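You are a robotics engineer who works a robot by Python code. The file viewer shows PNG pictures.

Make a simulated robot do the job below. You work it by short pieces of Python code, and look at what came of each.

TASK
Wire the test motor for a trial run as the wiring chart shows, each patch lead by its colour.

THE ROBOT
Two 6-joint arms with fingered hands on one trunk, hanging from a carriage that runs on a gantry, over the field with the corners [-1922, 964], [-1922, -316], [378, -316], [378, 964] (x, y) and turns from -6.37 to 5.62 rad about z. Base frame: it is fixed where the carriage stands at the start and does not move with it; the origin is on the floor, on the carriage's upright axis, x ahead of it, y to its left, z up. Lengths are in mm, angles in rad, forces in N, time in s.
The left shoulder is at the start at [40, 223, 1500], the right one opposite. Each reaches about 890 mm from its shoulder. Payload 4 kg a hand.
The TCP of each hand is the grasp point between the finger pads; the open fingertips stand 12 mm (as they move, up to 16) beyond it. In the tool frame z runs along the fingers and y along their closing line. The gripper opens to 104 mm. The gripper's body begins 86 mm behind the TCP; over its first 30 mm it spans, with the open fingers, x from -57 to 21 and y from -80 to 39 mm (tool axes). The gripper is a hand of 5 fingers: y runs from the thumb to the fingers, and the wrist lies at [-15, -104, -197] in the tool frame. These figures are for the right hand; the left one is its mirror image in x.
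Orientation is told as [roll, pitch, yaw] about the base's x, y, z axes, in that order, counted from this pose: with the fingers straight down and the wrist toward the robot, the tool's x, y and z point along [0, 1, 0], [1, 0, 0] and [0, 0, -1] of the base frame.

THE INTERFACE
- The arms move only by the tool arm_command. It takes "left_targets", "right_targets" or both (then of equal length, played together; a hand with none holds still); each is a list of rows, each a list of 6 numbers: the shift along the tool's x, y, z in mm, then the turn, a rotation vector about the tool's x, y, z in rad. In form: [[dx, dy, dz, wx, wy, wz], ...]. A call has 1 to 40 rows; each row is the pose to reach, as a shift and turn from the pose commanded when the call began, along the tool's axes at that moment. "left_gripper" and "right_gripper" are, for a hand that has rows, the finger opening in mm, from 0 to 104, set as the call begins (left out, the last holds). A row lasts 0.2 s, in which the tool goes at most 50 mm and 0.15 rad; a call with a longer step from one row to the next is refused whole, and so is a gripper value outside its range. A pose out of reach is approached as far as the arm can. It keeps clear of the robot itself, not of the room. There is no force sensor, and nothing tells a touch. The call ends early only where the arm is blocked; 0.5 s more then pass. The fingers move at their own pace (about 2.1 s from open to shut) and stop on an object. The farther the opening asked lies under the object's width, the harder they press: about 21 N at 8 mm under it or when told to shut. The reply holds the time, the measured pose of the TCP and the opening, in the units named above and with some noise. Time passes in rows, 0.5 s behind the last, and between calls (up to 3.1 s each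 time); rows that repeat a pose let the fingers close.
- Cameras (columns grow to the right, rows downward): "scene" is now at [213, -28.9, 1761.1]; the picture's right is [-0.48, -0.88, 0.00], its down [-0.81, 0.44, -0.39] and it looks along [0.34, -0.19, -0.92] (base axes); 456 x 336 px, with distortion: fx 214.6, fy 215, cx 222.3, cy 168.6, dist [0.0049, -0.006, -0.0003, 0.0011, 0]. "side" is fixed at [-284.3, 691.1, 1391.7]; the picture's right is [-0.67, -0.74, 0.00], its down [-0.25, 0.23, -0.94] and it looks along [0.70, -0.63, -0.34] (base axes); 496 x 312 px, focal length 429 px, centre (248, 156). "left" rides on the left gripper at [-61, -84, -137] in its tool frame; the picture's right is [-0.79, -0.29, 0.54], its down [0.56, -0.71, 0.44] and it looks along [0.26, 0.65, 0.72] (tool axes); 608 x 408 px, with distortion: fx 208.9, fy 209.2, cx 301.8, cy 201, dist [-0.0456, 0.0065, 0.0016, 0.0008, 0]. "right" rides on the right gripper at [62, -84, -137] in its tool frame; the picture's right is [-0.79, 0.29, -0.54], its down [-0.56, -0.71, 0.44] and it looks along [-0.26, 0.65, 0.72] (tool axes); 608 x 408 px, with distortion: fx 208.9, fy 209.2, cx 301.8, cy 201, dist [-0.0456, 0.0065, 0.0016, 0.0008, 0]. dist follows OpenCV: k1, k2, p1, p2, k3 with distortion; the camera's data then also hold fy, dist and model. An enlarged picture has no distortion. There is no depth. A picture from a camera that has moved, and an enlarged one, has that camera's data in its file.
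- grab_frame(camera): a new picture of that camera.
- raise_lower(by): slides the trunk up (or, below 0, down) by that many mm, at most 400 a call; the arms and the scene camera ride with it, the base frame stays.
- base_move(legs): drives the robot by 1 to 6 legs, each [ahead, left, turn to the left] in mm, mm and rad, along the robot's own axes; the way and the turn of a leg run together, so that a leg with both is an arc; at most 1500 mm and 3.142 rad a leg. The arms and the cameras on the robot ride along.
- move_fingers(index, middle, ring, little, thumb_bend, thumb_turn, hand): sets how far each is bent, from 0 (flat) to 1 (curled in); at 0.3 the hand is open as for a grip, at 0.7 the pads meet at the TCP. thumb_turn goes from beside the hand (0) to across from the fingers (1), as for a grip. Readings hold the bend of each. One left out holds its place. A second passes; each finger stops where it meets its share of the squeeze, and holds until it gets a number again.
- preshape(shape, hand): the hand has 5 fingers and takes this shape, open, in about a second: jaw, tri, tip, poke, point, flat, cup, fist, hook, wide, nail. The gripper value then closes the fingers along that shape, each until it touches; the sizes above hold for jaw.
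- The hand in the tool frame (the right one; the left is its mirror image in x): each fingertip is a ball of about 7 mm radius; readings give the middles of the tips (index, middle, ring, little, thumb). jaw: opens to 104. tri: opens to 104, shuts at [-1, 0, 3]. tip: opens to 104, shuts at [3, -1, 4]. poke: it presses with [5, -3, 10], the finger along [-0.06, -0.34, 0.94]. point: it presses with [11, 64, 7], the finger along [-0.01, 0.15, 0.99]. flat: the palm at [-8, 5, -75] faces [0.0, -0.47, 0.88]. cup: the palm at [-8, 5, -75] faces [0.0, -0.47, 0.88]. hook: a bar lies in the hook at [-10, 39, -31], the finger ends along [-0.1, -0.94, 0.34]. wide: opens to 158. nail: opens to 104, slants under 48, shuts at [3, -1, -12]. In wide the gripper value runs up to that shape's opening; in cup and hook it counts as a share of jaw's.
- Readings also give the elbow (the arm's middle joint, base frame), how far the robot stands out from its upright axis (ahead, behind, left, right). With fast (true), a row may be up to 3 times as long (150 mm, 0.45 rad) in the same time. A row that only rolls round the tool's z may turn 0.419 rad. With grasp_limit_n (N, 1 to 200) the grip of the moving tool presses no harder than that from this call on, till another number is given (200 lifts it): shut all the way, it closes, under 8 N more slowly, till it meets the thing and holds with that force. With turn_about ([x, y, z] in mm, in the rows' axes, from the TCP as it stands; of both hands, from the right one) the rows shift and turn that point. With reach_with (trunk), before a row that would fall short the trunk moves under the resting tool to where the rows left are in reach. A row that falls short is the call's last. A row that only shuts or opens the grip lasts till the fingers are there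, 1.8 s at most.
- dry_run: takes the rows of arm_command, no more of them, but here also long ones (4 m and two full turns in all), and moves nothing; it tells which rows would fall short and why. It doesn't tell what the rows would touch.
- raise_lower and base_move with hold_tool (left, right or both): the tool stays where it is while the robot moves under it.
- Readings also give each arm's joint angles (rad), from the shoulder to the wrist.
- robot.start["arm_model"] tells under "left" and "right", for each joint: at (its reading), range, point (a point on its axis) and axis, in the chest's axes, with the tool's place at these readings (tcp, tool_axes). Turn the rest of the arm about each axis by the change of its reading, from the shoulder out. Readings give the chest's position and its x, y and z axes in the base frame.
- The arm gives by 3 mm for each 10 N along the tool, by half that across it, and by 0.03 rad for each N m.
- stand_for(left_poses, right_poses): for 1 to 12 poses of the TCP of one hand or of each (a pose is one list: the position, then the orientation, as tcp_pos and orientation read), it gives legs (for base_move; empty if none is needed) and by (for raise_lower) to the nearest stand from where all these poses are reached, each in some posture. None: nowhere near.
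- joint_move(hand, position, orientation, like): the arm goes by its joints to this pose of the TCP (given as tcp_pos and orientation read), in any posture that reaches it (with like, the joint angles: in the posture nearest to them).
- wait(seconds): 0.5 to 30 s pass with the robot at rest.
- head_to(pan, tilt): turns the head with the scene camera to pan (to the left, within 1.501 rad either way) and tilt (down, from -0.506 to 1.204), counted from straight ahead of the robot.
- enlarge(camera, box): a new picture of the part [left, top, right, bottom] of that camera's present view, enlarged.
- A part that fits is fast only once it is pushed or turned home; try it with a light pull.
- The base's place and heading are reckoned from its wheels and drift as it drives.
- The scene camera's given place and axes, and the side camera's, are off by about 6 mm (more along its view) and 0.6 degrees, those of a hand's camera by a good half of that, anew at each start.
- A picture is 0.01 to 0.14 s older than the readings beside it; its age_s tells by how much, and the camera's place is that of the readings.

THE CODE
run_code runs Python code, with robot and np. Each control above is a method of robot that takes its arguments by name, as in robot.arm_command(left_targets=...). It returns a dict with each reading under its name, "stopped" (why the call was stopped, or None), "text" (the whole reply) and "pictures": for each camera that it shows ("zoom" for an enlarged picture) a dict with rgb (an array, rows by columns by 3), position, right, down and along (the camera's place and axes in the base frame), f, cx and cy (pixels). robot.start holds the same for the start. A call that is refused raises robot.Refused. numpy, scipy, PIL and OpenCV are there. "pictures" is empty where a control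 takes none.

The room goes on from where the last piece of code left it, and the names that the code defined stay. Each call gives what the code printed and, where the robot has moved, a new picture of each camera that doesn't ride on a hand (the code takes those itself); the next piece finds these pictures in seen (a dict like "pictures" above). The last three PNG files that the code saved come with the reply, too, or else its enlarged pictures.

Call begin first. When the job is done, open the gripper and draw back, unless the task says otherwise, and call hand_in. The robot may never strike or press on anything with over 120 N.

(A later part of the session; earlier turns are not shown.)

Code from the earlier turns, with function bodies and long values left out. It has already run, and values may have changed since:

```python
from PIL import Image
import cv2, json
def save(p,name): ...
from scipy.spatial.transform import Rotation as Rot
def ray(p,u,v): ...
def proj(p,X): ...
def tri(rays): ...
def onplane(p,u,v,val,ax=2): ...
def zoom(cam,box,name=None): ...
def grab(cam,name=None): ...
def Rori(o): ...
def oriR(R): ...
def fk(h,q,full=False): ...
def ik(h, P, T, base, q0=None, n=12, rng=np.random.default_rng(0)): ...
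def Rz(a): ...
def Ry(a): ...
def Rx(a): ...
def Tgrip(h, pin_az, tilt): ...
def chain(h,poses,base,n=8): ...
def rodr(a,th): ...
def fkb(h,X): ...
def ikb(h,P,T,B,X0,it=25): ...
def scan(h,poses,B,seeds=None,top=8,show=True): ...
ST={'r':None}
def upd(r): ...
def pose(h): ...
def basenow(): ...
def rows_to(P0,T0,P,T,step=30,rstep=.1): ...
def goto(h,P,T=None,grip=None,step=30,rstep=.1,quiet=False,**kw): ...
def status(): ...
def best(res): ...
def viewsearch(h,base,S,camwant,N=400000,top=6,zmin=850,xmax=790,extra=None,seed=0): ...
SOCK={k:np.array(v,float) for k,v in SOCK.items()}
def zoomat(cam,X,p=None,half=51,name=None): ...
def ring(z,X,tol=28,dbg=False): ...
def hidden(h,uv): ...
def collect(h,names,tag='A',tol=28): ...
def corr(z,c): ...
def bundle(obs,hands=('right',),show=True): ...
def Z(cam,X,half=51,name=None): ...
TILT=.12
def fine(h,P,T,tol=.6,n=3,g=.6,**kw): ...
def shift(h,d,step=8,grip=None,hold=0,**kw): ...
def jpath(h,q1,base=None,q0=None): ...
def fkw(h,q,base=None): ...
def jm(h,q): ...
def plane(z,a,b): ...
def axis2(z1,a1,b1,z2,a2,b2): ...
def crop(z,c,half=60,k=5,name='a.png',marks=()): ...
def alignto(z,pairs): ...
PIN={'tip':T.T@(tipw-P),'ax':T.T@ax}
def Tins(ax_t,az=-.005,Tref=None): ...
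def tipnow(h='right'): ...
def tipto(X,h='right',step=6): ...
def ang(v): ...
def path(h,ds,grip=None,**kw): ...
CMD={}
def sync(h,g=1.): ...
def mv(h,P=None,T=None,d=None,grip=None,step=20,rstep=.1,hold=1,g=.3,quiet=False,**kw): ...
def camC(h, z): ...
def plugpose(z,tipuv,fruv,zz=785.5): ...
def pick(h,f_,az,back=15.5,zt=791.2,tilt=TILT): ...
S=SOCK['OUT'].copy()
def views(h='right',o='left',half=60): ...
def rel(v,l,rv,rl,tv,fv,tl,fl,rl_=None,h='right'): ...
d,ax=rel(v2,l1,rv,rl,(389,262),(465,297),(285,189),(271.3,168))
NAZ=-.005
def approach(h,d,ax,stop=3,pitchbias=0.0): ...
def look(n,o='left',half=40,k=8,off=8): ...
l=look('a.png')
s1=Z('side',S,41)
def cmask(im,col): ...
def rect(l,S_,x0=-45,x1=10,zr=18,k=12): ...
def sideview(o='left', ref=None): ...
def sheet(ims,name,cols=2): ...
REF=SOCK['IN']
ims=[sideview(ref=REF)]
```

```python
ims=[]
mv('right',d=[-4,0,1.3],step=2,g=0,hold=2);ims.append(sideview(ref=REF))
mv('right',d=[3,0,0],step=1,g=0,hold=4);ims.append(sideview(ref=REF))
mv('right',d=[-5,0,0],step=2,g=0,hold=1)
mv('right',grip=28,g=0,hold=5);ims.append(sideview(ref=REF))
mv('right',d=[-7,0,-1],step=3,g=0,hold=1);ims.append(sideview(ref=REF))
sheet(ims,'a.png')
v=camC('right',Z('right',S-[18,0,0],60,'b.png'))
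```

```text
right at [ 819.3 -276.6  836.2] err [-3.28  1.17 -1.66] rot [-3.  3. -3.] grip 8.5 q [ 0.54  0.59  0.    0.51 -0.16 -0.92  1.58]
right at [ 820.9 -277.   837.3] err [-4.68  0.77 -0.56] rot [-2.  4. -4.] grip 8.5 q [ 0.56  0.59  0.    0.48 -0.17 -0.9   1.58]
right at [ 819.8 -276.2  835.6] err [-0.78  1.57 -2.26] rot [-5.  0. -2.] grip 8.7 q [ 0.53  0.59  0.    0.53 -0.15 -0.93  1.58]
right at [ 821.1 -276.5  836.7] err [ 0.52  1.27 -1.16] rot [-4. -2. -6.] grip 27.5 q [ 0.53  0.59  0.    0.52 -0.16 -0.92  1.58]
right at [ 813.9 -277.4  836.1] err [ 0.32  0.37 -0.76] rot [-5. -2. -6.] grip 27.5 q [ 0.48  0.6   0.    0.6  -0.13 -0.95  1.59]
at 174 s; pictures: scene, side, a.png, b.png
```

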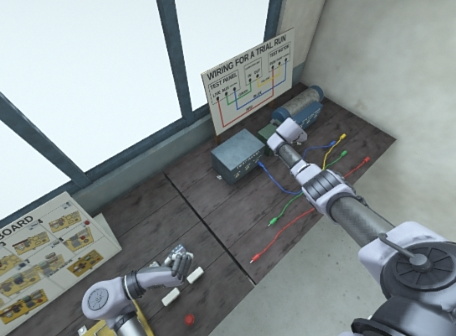

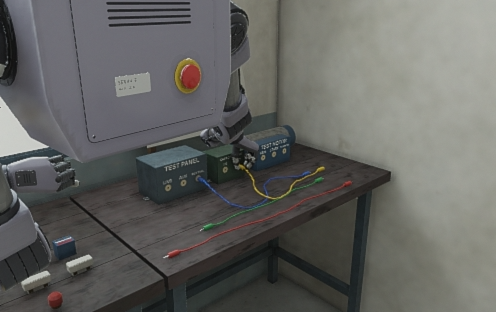

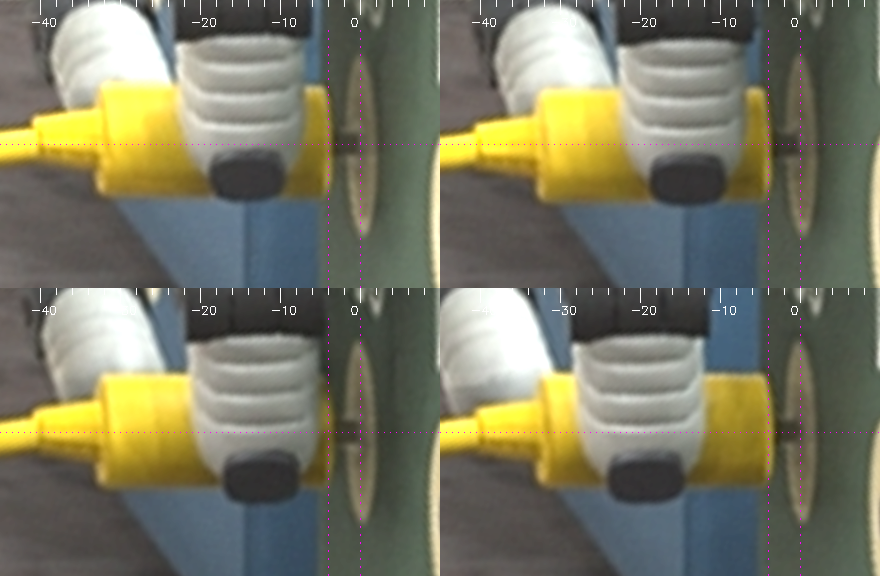

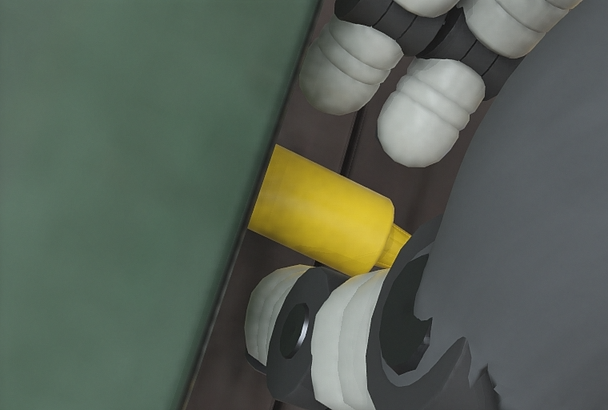

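```python
mv('right',d=[-10,0,30],step=8)
mv('right',[740,-200,910],Tgrip('right',.1,TILT),step=20)
mv('right',[660,0,900],Tgrip('right',1.0,TILT),step=25)
X=np.array([605.7,42,785.5]);Tg=Tgrip('right',np.pi/2,TILT)
mv('right',X+[0,0,60],Tg,grip=30)
mv('right',X+[0,0,25],Tg,step=10)
v1=camC('right',Z('right',X,60,'a.png'))
s1=zoom('side',[150,130,380,270],'c.png')
```

```text
right at [ 803.2 -276.1  866. ] err [-0.38  1.67 -0.86] rot [-4. -3. -3.] grip 27.5 q [ 0.34  0.66  0.    0.87 -0.03 -1.11  1.58]
right at [ 739.9 -199.6  910.4] err [-0.1  0.4  0.4] rot [2. 1. 1.] grip 27.5 q [-0.16  0.84  0.    1.61  0.18 -1.38  1.74]
right at [659.7  -1.7 900.7] err [-0.3 -1.7  0.7] rot [-5. -4.  6.] grip 27.5 q [-0.69  0.79  0.    2.15 -0.02 -0.99  1.37]
right at [605.9  42.6 845.6] err [0.2 0.6 0.1] rot [-3. -1. -5.] grip 28.7 q [-0.83  0.74  0.    2.08  0.16 -0.56  0.74]
right at [603.9  42.3 810.2] err [-1.8  0.3 -0.3] rot [1. 0. 5.] grip 28.7 q [-0.74  0.61  0.    1.99  0.26 -0.55  0.53]
at 182 s; pictures: scene, side, a.png, c.png
```

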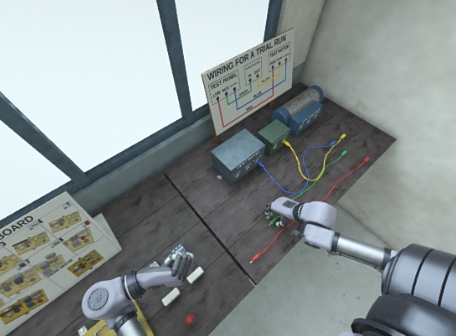

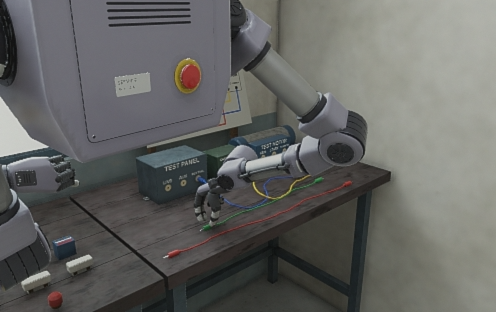

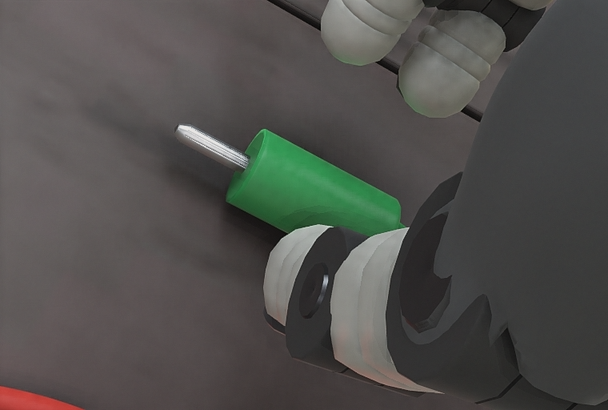

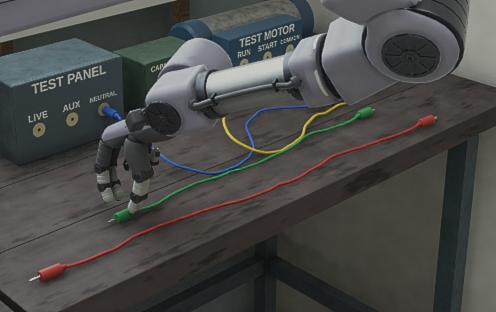

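```python
f_,az=plugpose(v1,(176,129),(245.5,164.5))
v2=pick('right',f_,az,back=16)
mv('right',[640,30,880],Tgrip('right',1.0,TILT),step=12)
Ti=Tgrip('right',-.04,.14)
mv('right',[720,-20,870],Ti,step=12,rstep=.08)
S=SOCK['AUX'].copy()
mv('right',S+[-71,0,5],Ti,step=10)
upd(robot.wait(seconds=.5))
def views(h='right',o='left',half=60):
    P,T=pose(h);sx=1 if h=='right' else -1;tw=P+T@np.array([28.5*sx,-2,8])
    v=camC(h,Z(h,(tw+S)/2-[6,0,0],half));l=Z(o,(tw+S)/2-[10,0,0],51)
    rv=ring(v,S,40);rl=ring(l,S,45);print('own ring',rv,'\nother ring',rl,'pred',proj(l,S),'tip pred',proj(v,tw),proj(l,tw))
    crop(v,proj(v,tw-[9,0,0]),90,4,'a.png');crop(l,proj(l,tw-[14,0,0]),60,6,'b.png');save(l,'c.png');return v,l,rv,rl
v2,l1,rv,rl=views()
```

```text
tip [607.63  68.33 785.5 ] front [607.88  54.53 785.5 ] len 13.793904260022789 az 1.5887959123915196
right at [607.5  38.7 799.9] err [-0.67  0.16 -1.3 ] rot [-1.  2. -5.] grip 28.7 q [-0.72  0.6   0.    1.95  0.3  -0.54  0.48]
right at [609.3  37.9 793.4] err [ 1.13 -0.64  2.2 ] rot [-1. -3. -3.] grip 28.8 q [-0.7   0.58  0.    1.93  0.31 -0.53  0.43]
right at [609.6  37.8 793.4] err [ 1.43 -0.74  2.2 ] rot [-1. -2. -4.] grip 8.3 q [-0.7   0.58  0.    1.93  0.31 -0.53  0.43]
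[[6.4, 9.9, 3.8], [-10.0, 11.3, 3.1], [-26.7, -5.5, -65.2], [-42.5, -8.0, -69.9], [0.3, -12.2, 2.8]]
right at [609.6  38.5 816.2] err [ 1.43 -0.04  0.  ] rot [-1.  0. -2.] grip 8.8 q [-0.75  0.65  0.    2.    0.27 -0.55  0.55]
right at [640.1  29.  881.1] err [ 0.1 -1.   1.1] rot [3. 3. 3.] grip 8.7 q [-0.65  0.56  0.    2.17 -0.1  -1.03  1.19]
right at [721.5 -19.5 869. ] err [ 1.5  0.5 -1. ] rot [0. 1. 1.] grip 8.7 q [-0.08  0.27  0.    1.75 -0.39 -1.64  1.75]
right at [767.8 -35.  835.1] err [ 0.33  1.44 -1.37] rot [0. 1. 2.] grip 8.7 q [ 0.06  0.27  0.    1.48 -0.39 -1.5   1.76]
own ring (np.float64(0.6057129780750636), array([147.2 , 126.73]), array([838.47, -36.88, 831.05]), array([21.93, 23.3 ])) 
other ring (np.float64(11.249978911141277), array([348.4 , 278.49]), array([838.47, -25.32, 833.19]), array([21.48, 22.37])) pred [341.73 273.07] tip pred [386.43 258.54] [280.43 177.53]
at 195 s; pictures: scene, side, a.png, b.png, c.png
```

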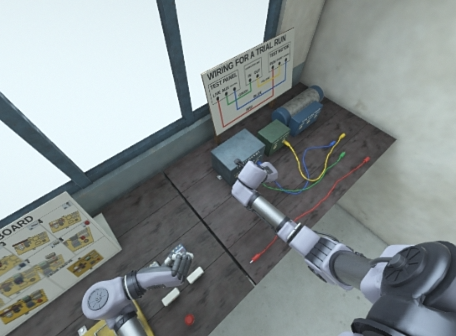

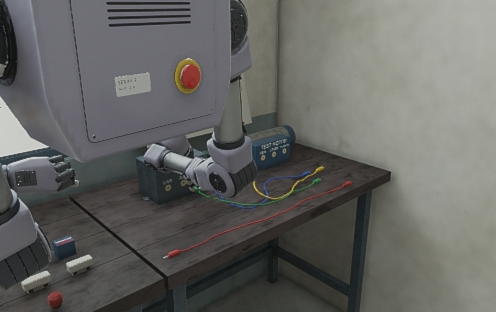

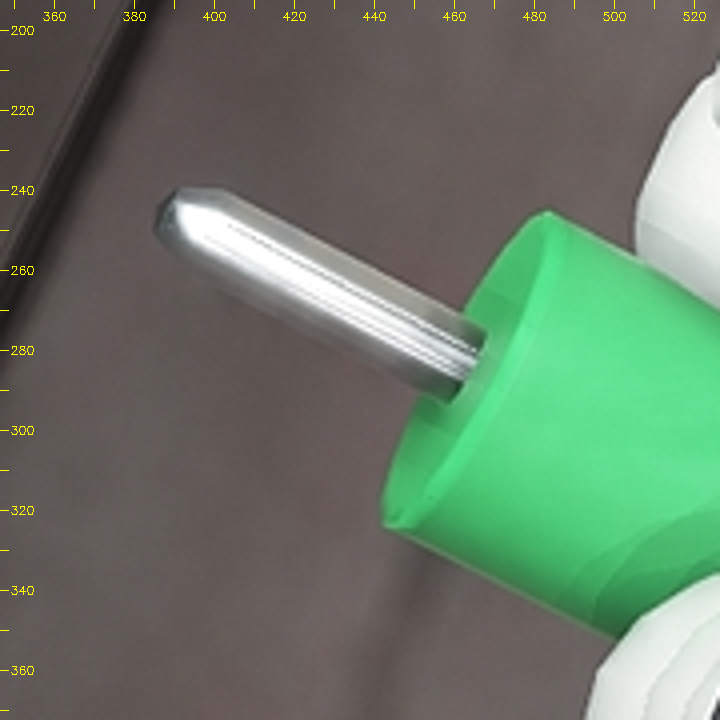

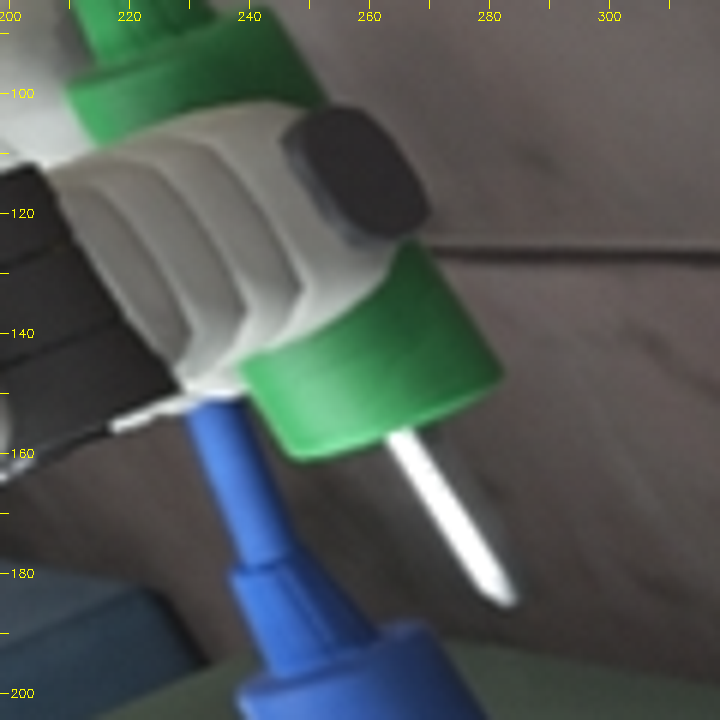

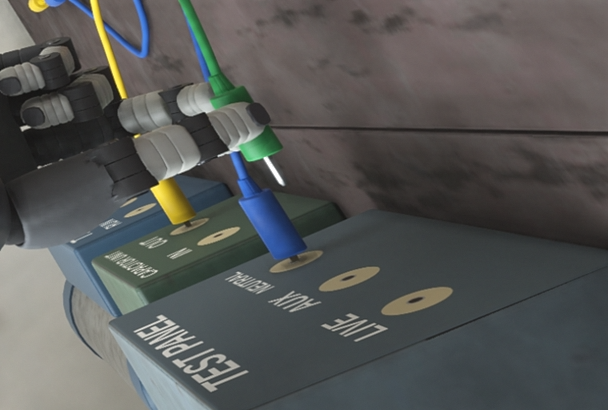

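```python
d,ax=rel(v2,l1,rv,rl,(388,246),(463,284.5),(284.5,185),(265,154.5),(226,92.5))
approach('right',d,ax,pitchbias=-.02)
REF=SOCK['LIVE'].copy();REF=S+[.3,60,0]
ims=[sideview(ref=REF)]
s1=Z('side',S,41);crop(s1,proj(s1,S),60,5,'b.png');sheet(ims,'a.png',1)
```

```text
align res [[-0.0, -0.0]]
align res [[-0.0, 0.0]]
hole-tip [40.51 -0.87 -0.71] [0.0, 0.0] len 13.436017206614814 [0.0, 0.0] axis [1.0, -0.016, 0.02] tip in tool [29.52 -1.63  8.06]
right at [788.  -39.6 836.5] err [-0.26 -2.48 -0.06] rot [-5.  1. -1.] grip 8.9 q [ 0.14  0.26  0.    1.38 -0.4  -1.5   1.72]
right at [805.6 -38.6 836. ] err [ 0.34 -1.4  -0.56] rot [-5.  1. -1.] grip 8.6 q [ 0.2   0.25  0.    1.31 -0.41 -1.48  1.71]
at 197 s; pictures: scene, side, b.png, a.png
```

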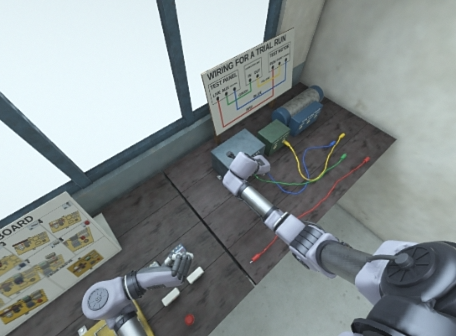

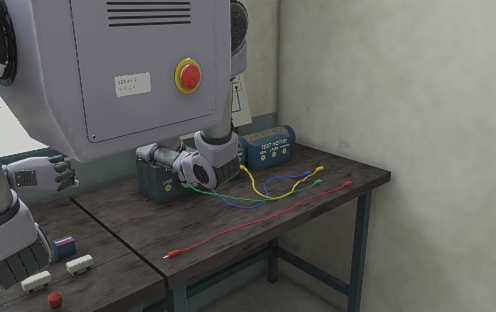

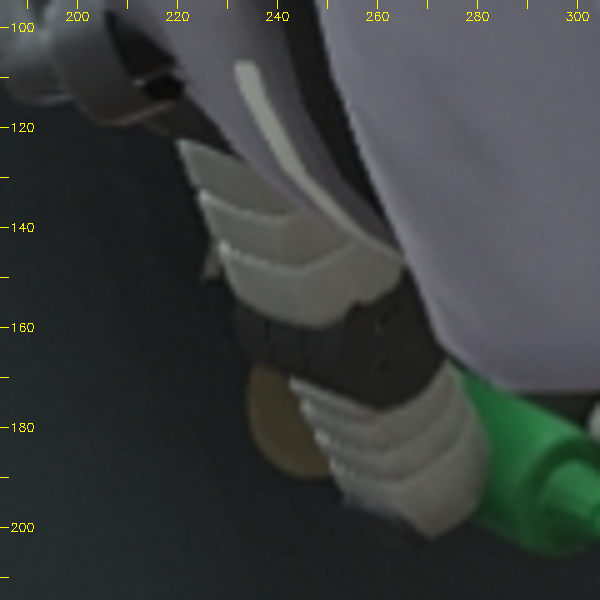

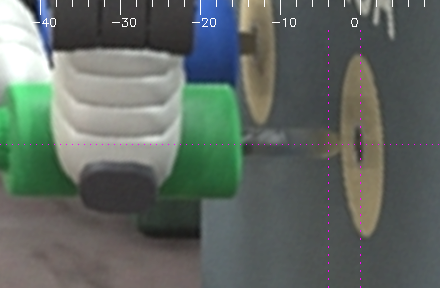

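```python
ims=[]
for dd in ([8,0,0],[4,0,.3],[2,0,.3],[2,0,.2]):
    mv('right',d=dd,step=1.5,g=0,hold=3);ims.append(sideview(ref=REF))
sheet(ims,'a.png')
```

```text
right at [811.2 -37.5 837.2] err [-2.06 -0.3   0.64] rot [-5.  1. -1.] grip 8.6 q [ 0.23  0.24  0.    1.28 -0.42 -1.48  1.71]
right at [815.3 -37.9 836.4] err [-1.96 -0.7  -0.46] rot [-1.  2. -1.] grip 8.1 q [ 0.24  0.24  0.    1.26 -0.42 -1.47  1.71]
right at [815.5 -37.2 836.5] err [-3.76  0.   -0.66] rot [-1.  4. -1.] grip 8.2 q [ 0.24  0.24  0.    1.25 -0.42 -1.47  1.71]
right at [816.5 -37.1 836.8] err [-4.76  0.1  -0.56] rot [-2.  4. -2.] grip 8.3 q [ 0.25  0.24  0.    1.25 -0.42 -1.47  1.71]
at 203 s; pictures: scene, side, a.png
```

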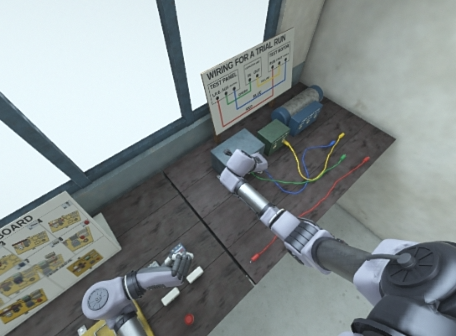

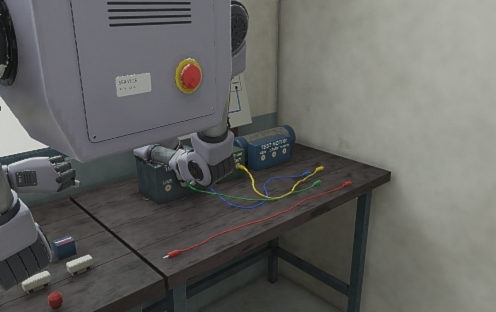

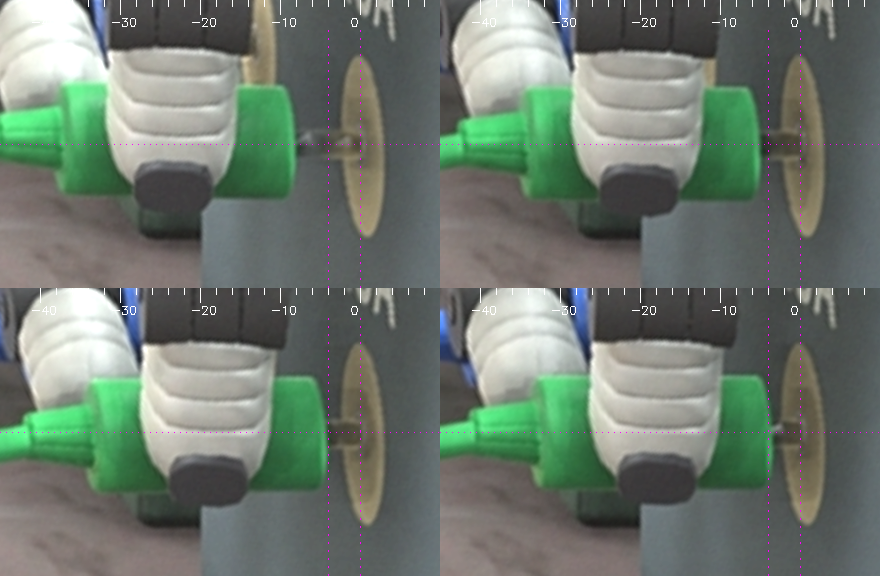

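```python
ims=[]
mv('right',d=[1,0,.3],step=1,g=0,hold=5);ims.append(sideview(ref=REF))
mv('right',d=[-5,0,0],step=2,g=0,hold=1)
mv('right',grip=28,g=0,hold=5);ims.append(sideview(ref=REF))
mv('right',d=[-12,0,35],step=8)
mv('right',S+[-55,0,55],Tgrip('right',-.3,.12),step=10)
upd(robot.preshape(shape='tip',hand='right'))
mv('right',grip=22,hold=9);print(ST['r']['right_fingertips'])
mv('right',S+[-52,0,25],step=8)
ims.append(sideview(ref=REF));sheet(ims,'a.png')
v=camC('right',Z('right',S+[-35,0,5],70,'b.png'));print([proj(v,S-[x,0,0]) for x in (4,32,40)])
```

```text
right at [817.7 -38.6 836.6] err [-4.56 -1.4  -1.06] rot [-3.  8. -2.] grip 8.3 q [ 0.25  0.24  0.    1.24 -0.42 -1.47  1.71]
right at [816.  -37.3 838.2] err [-1.26 -0.1   0.54] rot [ 1.  1. -2.] grip 8.4 q [ 0.24  0.24  0.    1.26 -0.42 -1.47  1.71]
right at [817.4 -37.5 839. ] err [ 0.14 -0.3   1.34] rot [-2.  1. -2.] grip 28.1 q [ 0.24  0.24  0.    1.26 -0.42 -1.47  1.71]
right at [805.1 -37.9 874.2] err [-0.16 -0.7   1.54] rot [-1. -2.  1.] grip 28.1 q [ 0.2   0.27  0.    1.43 -0.39 -1.59  1.66]
right at [783.3 -35.5 886.4] err [-0.17  0.94 -0.07] rot [-1. -3. -6.] grip 28.1 q [ 0.21  0.26  0.    1.45 -0.4  -1.77  1.88]
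right at [783.1 -35.5 886.2] err [-0.32  0.66 -0.25] rot [-1. -2. -2.] grip 22.6 q [ 0.21  0.26  0.    1.45 -0.4  -1.77  1.88]
[[7.3, 16.6, 4.4], [-10.4, -3.4, -47.3], [-26.2, -7.2, -55.3], [-42.0, -9.5, -62.0], [0.0, -18.9, 3.3]]
right at [786.  -36.3 855.3] err [-0.47  0.14 -1.17] rot [-0. -1. -2.] grip 22.6 q [ 0.22  0.24  0.    1.35 -0.41 -1.68  1.92]
[array([144.36, 181.96]), array([284.84, 208.98]), array([322.14, 216.15])]
at 216 s; pictures: scene, side, a.png, b.png
```

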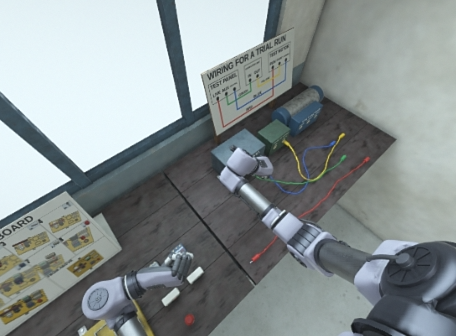

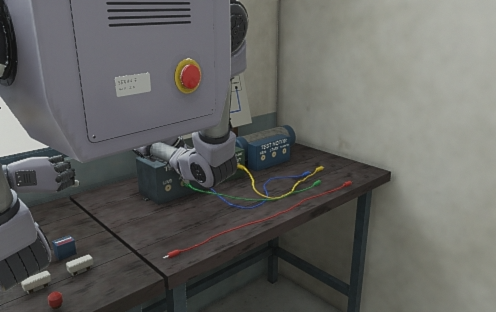

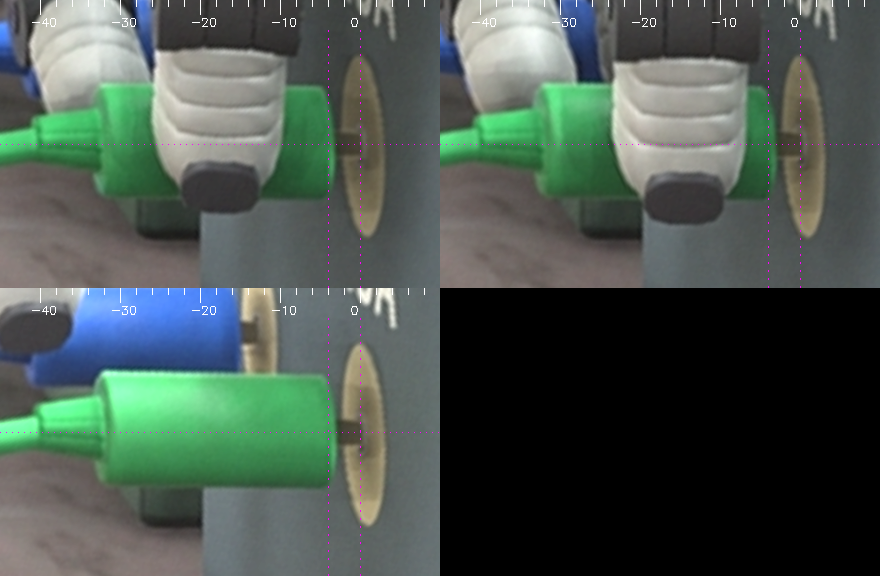

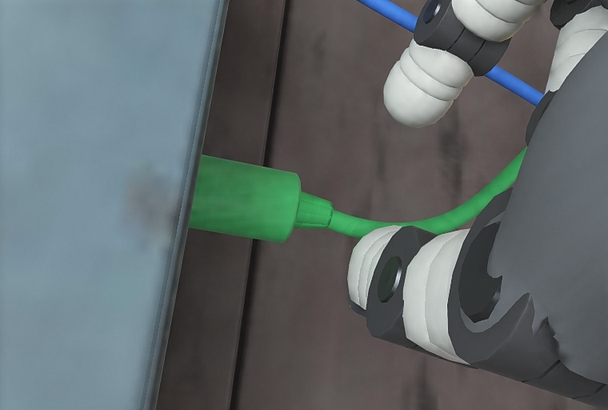

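```python
T=CMD['right'][1];mid=np.array([3.5,-.8,3.7])
mv('right',S+[-43,-.5,.5]-T@mid,step=6)
ims=[sideview(ref=REF)]
mv('right',grip=0,g=0,hold=6);print(ST['r']['right_fingertips']);ims.append(sideview(ref=REF))
v=Z('right',S+[-35,0,0],60,'b.png')
for dd in (5,3):
    mv('right',d=[dd,0,0],step=1.5,g=0,hold=3);print(ST['r']['right_fingertips']);ims.append(sideview(ref=REF))
v=Z('right',S+[-35,0,0],60,'c.png')
sheet(ims,'a.png')
```

```text
right at [791.6 -35.9 835.2] err [ 0.12  0.63 -0.01] rot [ 2. -2. -1.] grip 22.6 q [ 0.24  0.23  0.    1.25 -0.42 -1.62  1.95]
right at [791.7 -39.1 837.2] err [ 0.18 -2.76  1.99] rot [-1. -1. -1.] grip 0.1 q [ 0.24  0.23  0.    1.26 -0.42 -1.62  1.94]
[[5.0, -6.3, 0.5], [-9.7, -3.5, -55.8], [-27.2, -4.2, -64.4], [-42.4, -7.5, -69.3], [-5.5, 2.6, 0.1]]
right at [794.4 -37.4 836.7] err [-2.12 -1.06  1.49] rot [-0.  1. -1.] grip 0.1 q [ 0.25  0.23  0.    1.24 -0.42 -1.62  1.94]
[[5.0, -3.4, 2.2], [-10.6, -4.0, -52.1], [-26.6, -5.6, -60.2], [-42.5, -8.8, -64.5], [-4.7, 1.5, 1.7]]
right at [794.5 -36.8 835.7] err [-5.02 -0.46  0.49] rot [-3.  7. -2.] grip 0.1 q [ 0.26  0.23  0.    1.23 -0.43 -1.62  1.94]
[[5.0, -3.4, 2.2], [-10.6, -4.0, -52.1], [-26.6, -5.6, -60.2], [-42.5, -8.8, -64.5], [-4.7, 1.5, 1.7]]
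at 224 s; pictures: scene, side, b.png, c.png, a.png
```

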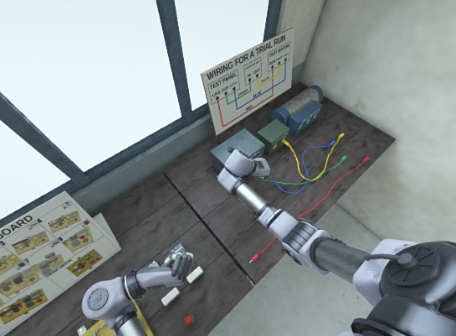

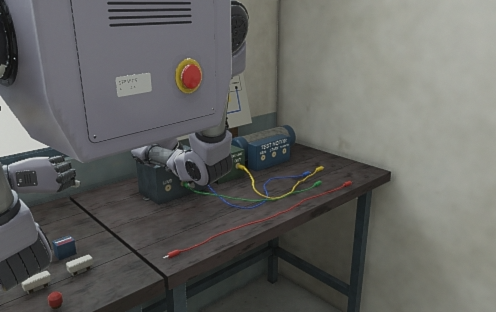

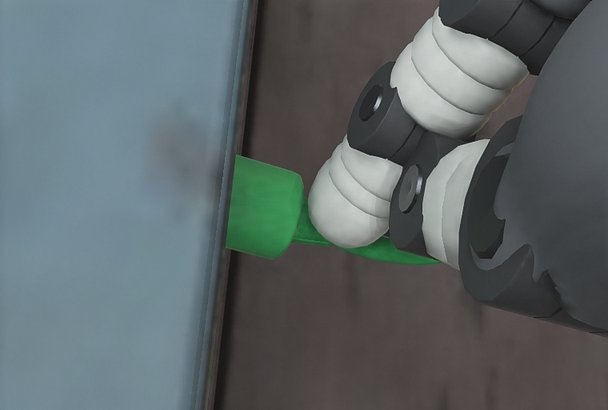

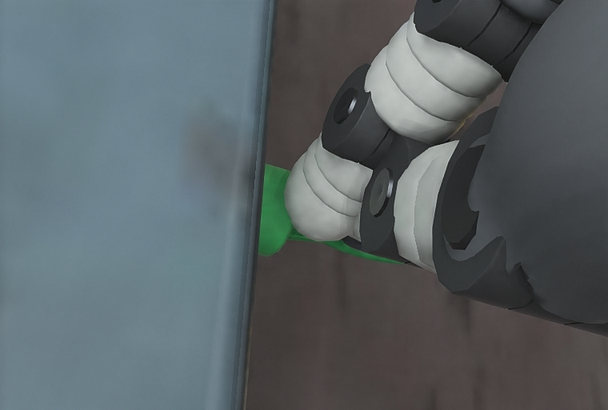

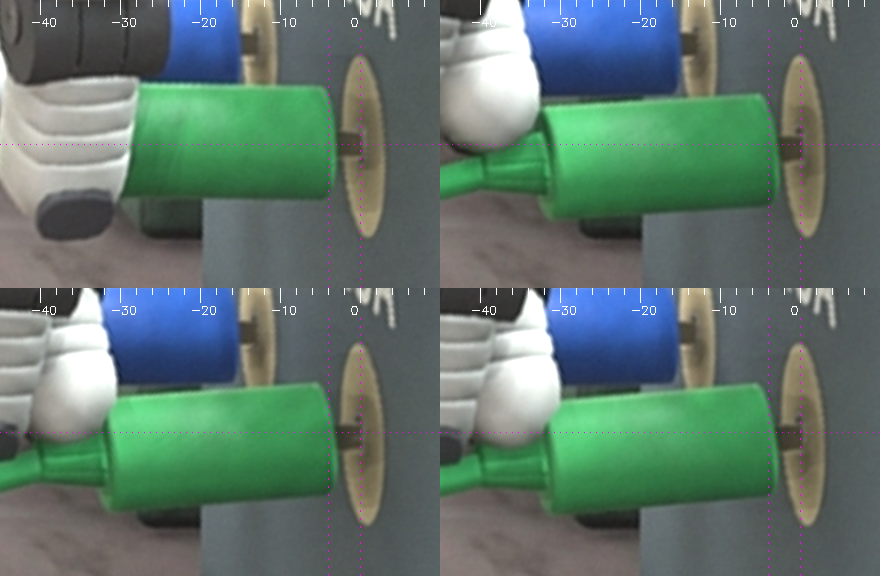

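```python
mv('right',d=[-9,0,0],step=3,g=0)
ims=[sideview(ref=REF)]
mv('right',grip=22,g=0,hold=6);print(ST['r']['right_fingertips'])
mv('right',d=[-3,0,22],step=6)
ims.append(sideview(ref=REF));sheet(ims,'a.png')
```

```text
right at [792.1 -36.9 837.3] err [ 1.58 -0.56  2.09] rot [-2.  2.  1.] grip 0.1 q [ 0.24  0.23  0.    1.26 -0.42 -1.62  1.94]
right at [791.6 -37.6 836.2] err [ 1.08 -1.26  0.99] rot [-2.  2.  1.] grip 21.8 q [ 0.24  0.23  0.    1.26 -0.42 -1.62  1.94]
[[6.4, 17.1, 3.9], [-9.8, -3.5, -46.9], [-26.0, -8.1, -56.0], [-42.2, -10.2, -61.7], [0.4, -19.0, 2.8]]
right at [787.7 -36.1 856.7] err [ 0.18  0.24 -0.51] rot [-2.  2.  1.] grip 21.8 q [ 0.22  0.24  0.    1.35 -0.41 -1.69  1.92]
at 231 s; pictures: scene, side, a.png
```

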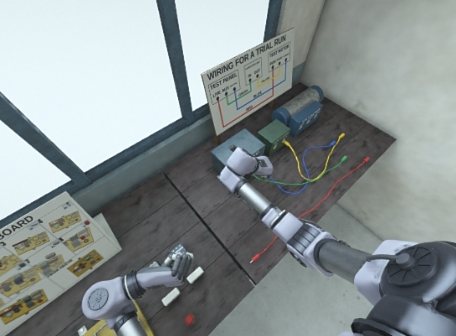

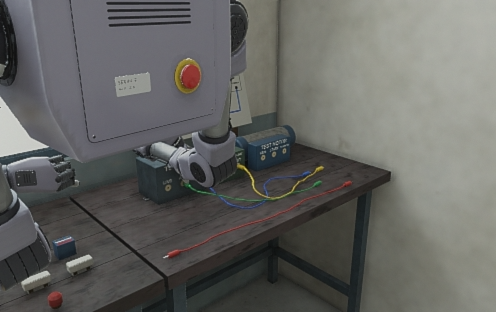

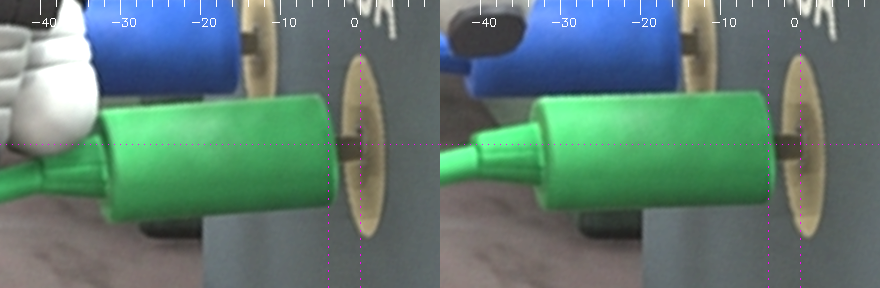

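```python
T=CMD['right'][1]
mv('right',S+[-43,0,-1.8]-T@mid,step=6)
mv('right',grip=6,g=0,hold=6);print(ST['r']['right_fingertips']);ims=[sideview(ref=REF)]
v=Z('right',S+[-35,0,0],60,'b.png')
for dd in (5,3):
    mv('right',d=[dd,0,0],step=1.5,g=0,hold=3);print(ST['r']['right_fingertips']);ims.append(sideview(ref=REF))
v=Z('right',S+[-35,0,0],60,'c.png')
sheet(ims,'a.png')
```

```text
right at [790.3 -36.9 834.3] err [-1.18 -0.87  1.39] rot [-1.  1.  1.] grip 21.8 q [ 0.24  0.23  0.    1.25 -0.42 -1.62  1.95]
right at [790.3 -37.  834.4] err [-0.83 -0.71  1.07] rot [-1.  1.  1.] grip 5.9 q [ 0.24  0.23  0.    1.25 -0.42 -1.62  1.95]
[[6.1, 9.2, 3.7], [-9.8, -3.5, -46.9], [-26.3, -6.5, -55.2], [-42.2, -10.2, -61.7], [0.0, -11.3, 3.0]]
right at [796.9 -36.8 832.7] err [ 0.77 -0.51 -0.63] rot [-1.  1.  1.] grip 5.8 q [ 0.26  0.22  0.    1.23 -0.43 -1.61  1.95]
[[6.1, 9.2, 3.7], [-9.8, -3.5, -46.9], [-26.3, -6.5, -55.2], [-42.2, -10.2, -61.7], [0.0, -11.3, 3.0]]
right at [797.5 -37.  832.9] err [-1.63 -0.71 -0.43] rot [-1.  2.  1.] grip 5.9 q [ 0.27  0.22  0.    1.22 -0.43 -1.6   1.95]
[[5.8, 9.8, 3.8], [-9.8, -3.5, -46.9], [-26.3, -6.5, -55.2], [-42.2, -10.2, -61.7], [-1.2, -10.8, 3.3]]
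at 238 s; pictures: scene, side, b.png, c.png, a.png
```

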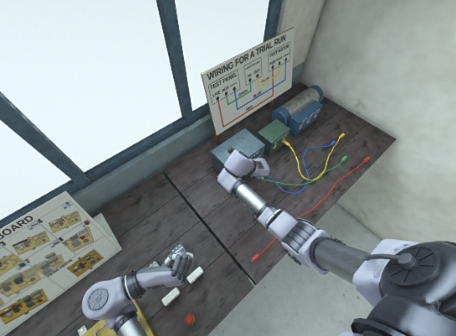

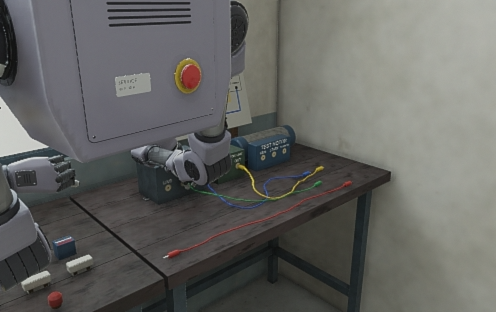

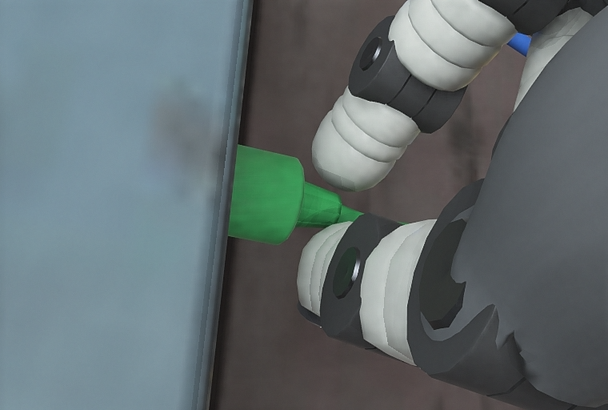

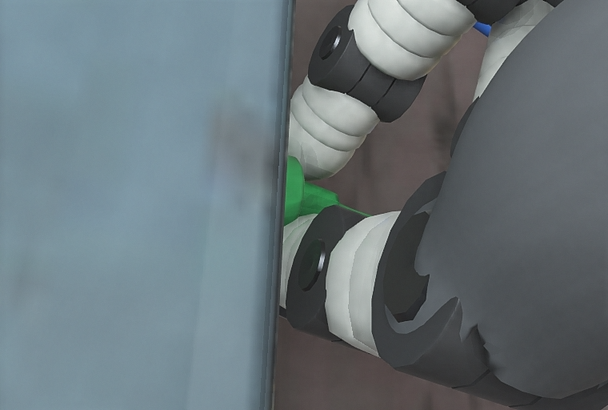

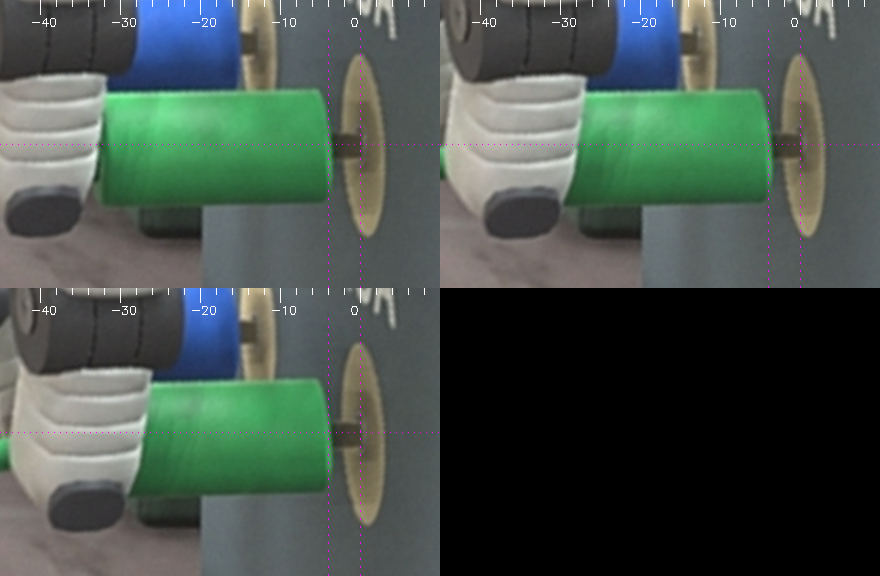

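```python
ims=[]
for dd in (2,2,2,2):
    mv('right',d=[dd,0,.25],step=1,g=0,hold=3);print(ST['r']['right_fingertips'][0],ST['r']['right_fingertips'][4]);ims.append(sideview(ref=REF))
    if CMD['right'][0][0]-pose('right')[0][0]>8.5: break
v=Z('right',S+[-35,0,0],60,'c.png')
sheet(ims,'a.png')
```

```text
right at [797.9 -36.7 833.1] err [-3.23 -0.41 -0.48] rot [ 1.  4. -0.] grip 4.4 q [ 0.27  0.22  0.    1.21 -0.43 -1.61  1.94]
[5.8, 9.8, 3.8] [-0.9, -11.0, 4.8]
right at [798.9 -37.1 832.7] err [-4.23 -0.81 -1.13] rot [ 0.  6. -0.] grip 7.7 q [ 0.27  0.22  0.    1.2  -0.43 -1.6   1.94]
[5.8, 9.8, 3.8] [-0.4, -10.3, 3.0]
right at [804.5 -35.1 834.1] err [-0.63  1.19  0.02] rot [-0.  1. -0.] grip 8.3 q [ 0.29  0.22  0.    1.19 -0.43 -1.6   1.95]
[5.6, 11.5, 4.2] [1.5, -13.3, 3.3]
right at [807.6 -36.7 835.6] err [ 0.47 -0.41  1.27] rot [-0.  1. -2.] grip 4.4 q [ 0.29  0.22  0.    1.18 -0.43 -1.6   1.95]
[6.1, 11.0, 5.9] [0.3, -11.9, 2.5]
at 244 s; pictures: scene, side, c.png, a.png
```

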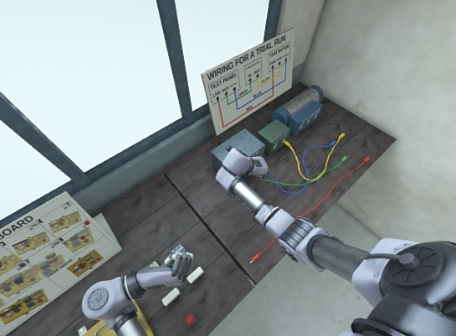

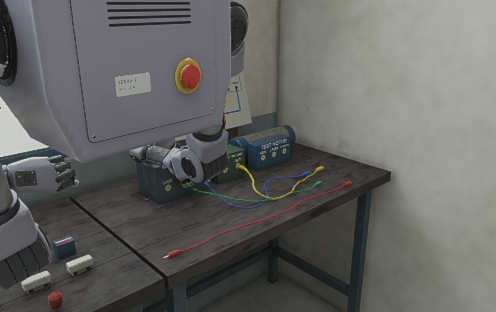

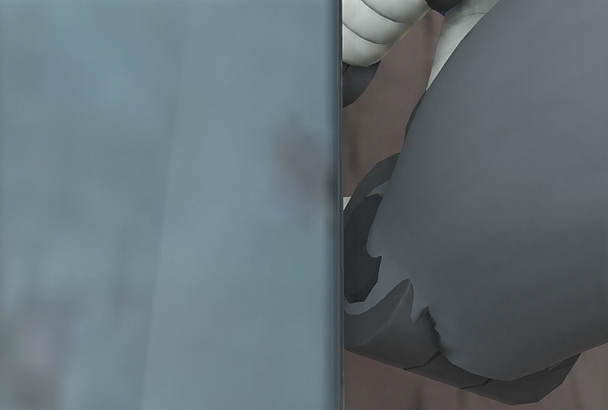

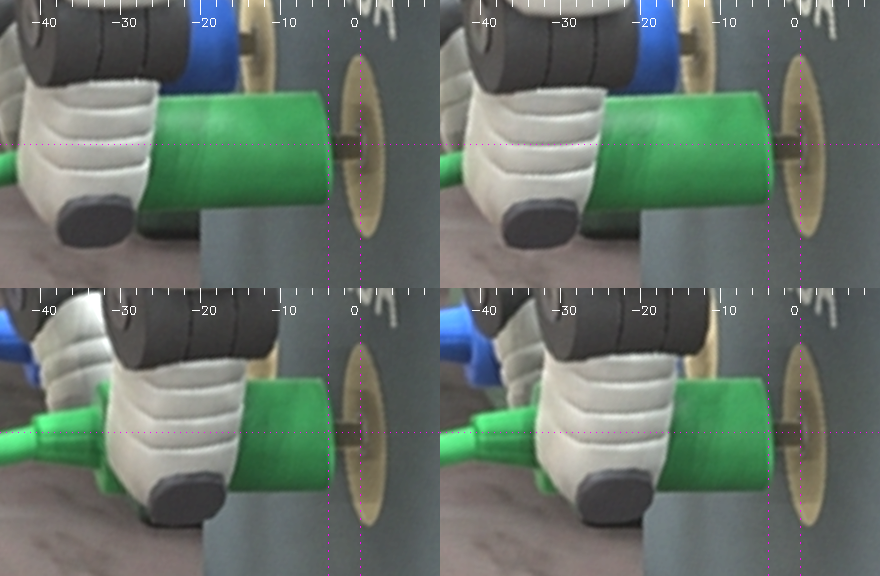

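```python
mv('right',grip=24,g=0,hold=6)
mv('right',d=[-15,0,30],step=8)
Ti=Tgrip('right',NAZ,.13)
mv('right',S+[-45,0,55],Ti,step=10)
upd(robot.preshape(shape='tri',hand='right'))
mv('right',grip=28,hold=9)
mv('right',S+[-22,0,25],step=8)
mv('right',S+[-21,-.3,2.3],step=5)
ims=[sideview(ref=REF)]
mv('right',grip=2,hold=6,g=0);print(ST['r']['right_fingertips']);ims.append(sideview(ref=REF))
def twist(h,angs,ds=None,C=None):
    P0,T0=CMD[h];C=S if C is None else C;rows=[];n=np.array([np.cos(NAZ),np.sin(NAZ),0])
    for i,a in enumerate(angs):
        R=Rot.from_rotvec(n*a).as_matrix();P=C+R@(P0-C)+(0 if ds is None else np.array(ds[i]));T=R@T0
        rows.append(list(map(float,np.r_[T0.T@(P-P0),Rot.from_matrix(T0.T@T).as_rotvec()])))
    r=upd(robot.arm_command(**{h+'_targets':rows}));CMD[h]=(P,T);P1,T1=pose(h)
    print('err',P1-P,'rot',np.round(1000*Rot.from_matrix(T1@T.T).as_rotvec()),'grip',r[h+'_grip_width'])
mv('right',d=[4,0,.3],step=1,hold=3,g=0);ims.append(sideview(ref=REF))
TW=[.04,.08,.12,.12,.08,.04,0,-.04,-.08,-.12,-.12,-.08,-.04,0,0]
twist('right',TW);ims.append(sideview(ref=REF))
sheet(ims,'a.png')
```

```text
right at [808.  -36.9 835.4] err [ 0.87 -0.61  1.07] rot [-0.  1. -0.] grip 24.0 q [ 0.29  0.22  0.    1.18 -0.43 -1.59  1.95]
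right at [791.3 -35.2 864.3] err [-0.83  1.09 -0.03] rot [-0.  1. -0.] grip 24.0 q [ 0.24  0.24  0.    1.35 -0.41 -1.7   1.9 ]
right at [793.1 -36.9 887.2] err [-0.37 -0.46  0.73] rot [1. 2. 2.] grip 24.0 q [ 0.14  0.29  0.    1.54 -0.36 -1.61  1.65]
right at [793.1 -36.6 887. ] err [-0.26 -0.02  0.31] rot [2. 0. 1.] grip 27.4 q [ 0.14  0.29  0.    1.54 -0.36 -1.61  1.65]
right at [816.5 -37.  857. ] err [ 0.03 -0.56  0.53] rot [ 1. -1.  3.] grip 27.4 q [ 0.21  0.26  0.    1.36 -0.4  -1.49  1.68]
right at [817.3 -37.3 833.2] err [-0.17 -0.56 -0.57] rot [ 1. -1.  2.] grip 27.4 q [ 0.21  0.24  0.    1.28 -0.41 -1.43  1.71]
right at [817.5 -37.1 833.3] err [ 0.08 -0.19 -0.3 ] rot [ 1. -0.  1.] grip 7.4 q [ 0.21  0.25  0.    1.28 -0.41 -1.43  1.71]
[[5.6, 10.5, 3.9], [-9.7, 11.7, 4.1], [-26.8, -5.5, -64.2], [-41.6, -8.8, -69.6], [0.6, -11.9, 2.8]]
right at [818.4 -37.4 832.4] err [-3.02 -0.49 -1.5 ] rot [3. 4. 0.] grip 7.3 q [ 0.22  0.25  0.    1.26 -0.41 -1.43  1.71]
err [-3.22  0.71 -1.6 ] rot [1. 4. 5.] grip 7.3
at 263 s; pictures: scene, side, a.png
```

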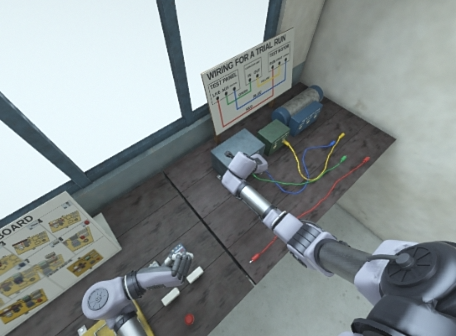

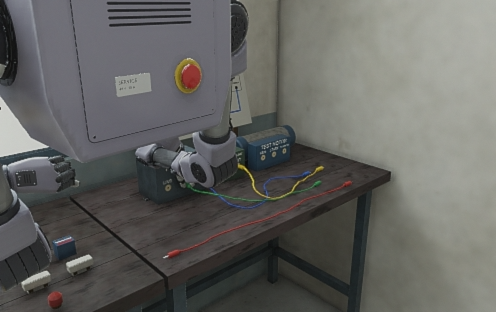

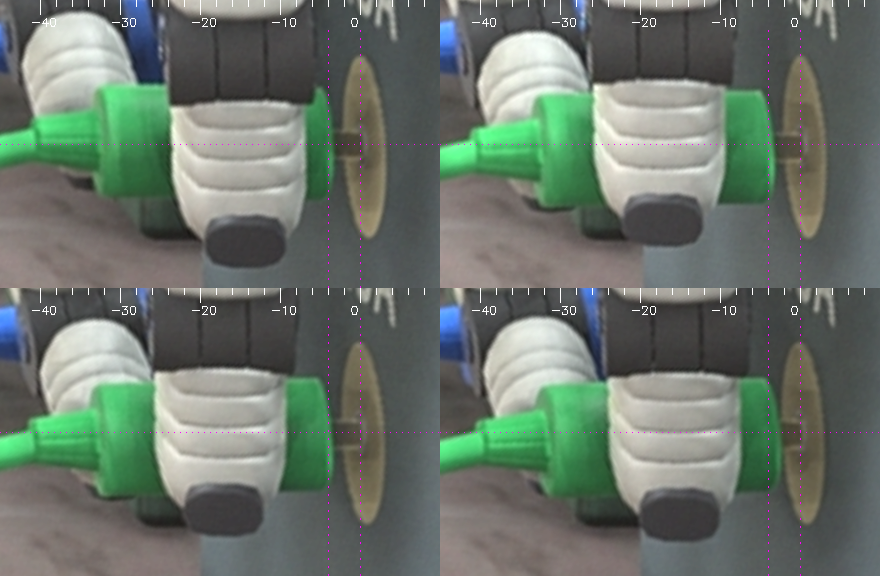

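```python
ims=[]
mv('right',d=[.5,0,1.3],step=1,hold=2,g=0);ims.append(sideview(ref=REF))
for i in range(3):
    twist('right',TW,ds=[[.7*min(1,(j+1)/4),0,0] for j in range(len(TW))]);ims.append(sideview(ref=REF))
sheet(ims,'a.png')
```

```text
right at [818.2 -36.2 832.8] err [-3.72  0.71 -2.4 ] rot [1. 6. 5.] grip 7.3 q [ 0.22  0.24  0.    1.27 -0.41 -1.42  1.71]
err [-2.12  0.81 -2.4 ] rot [-1.  8.  1.] grip 8.3
err [-3.12  0.51 -2.4 ] rot [1. 6. 3.] grip 8.1
err [-2.62  0.41 -2.9 ] rot [-1.  6. -1.] grip 8.1
at 274 s; pictures: scene, side, a.png
```

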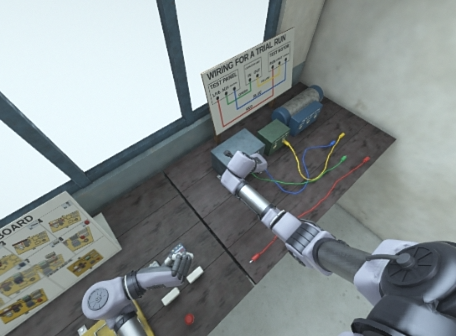

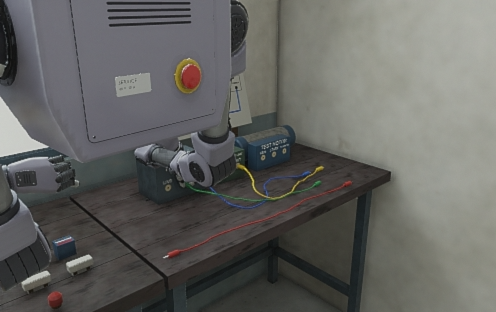

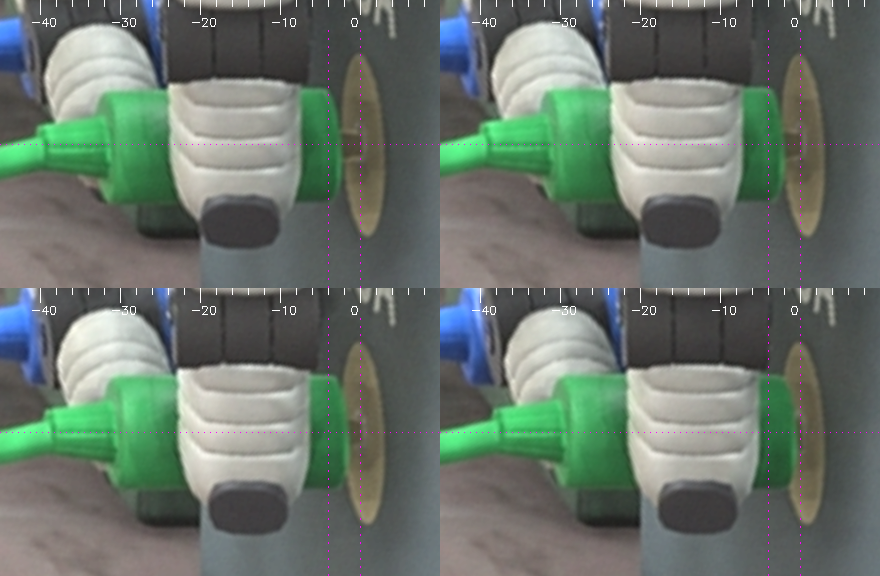

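```python
ims=[]
for i in range(4):
    twist('right',TW,ds=[[.8*min(1,(j+1)/4),0,0] for j in range(len(TW))]);ims.append(sideview(ref=REF))
sheet(ims,'a.png')
l=Z('left',S+[0,0,45],51,'b.png')
```

```text
err [-1.82  0.31 -2.  ] rot [1. 8. 1.] grip 8.1
err [-2.82  1.61 -2.3 ] rot [-0.  4.  2.] grip 8.6
err [-2.52  1.61 -1.6 ] rot [-0.  3.  5.] grip 8.9
err [-2.82  1.41 -1.5 ] rot [ 1.  2. -2.] grip 8.4
at 286 s; pictures: scene, side, a.png, b.png
```

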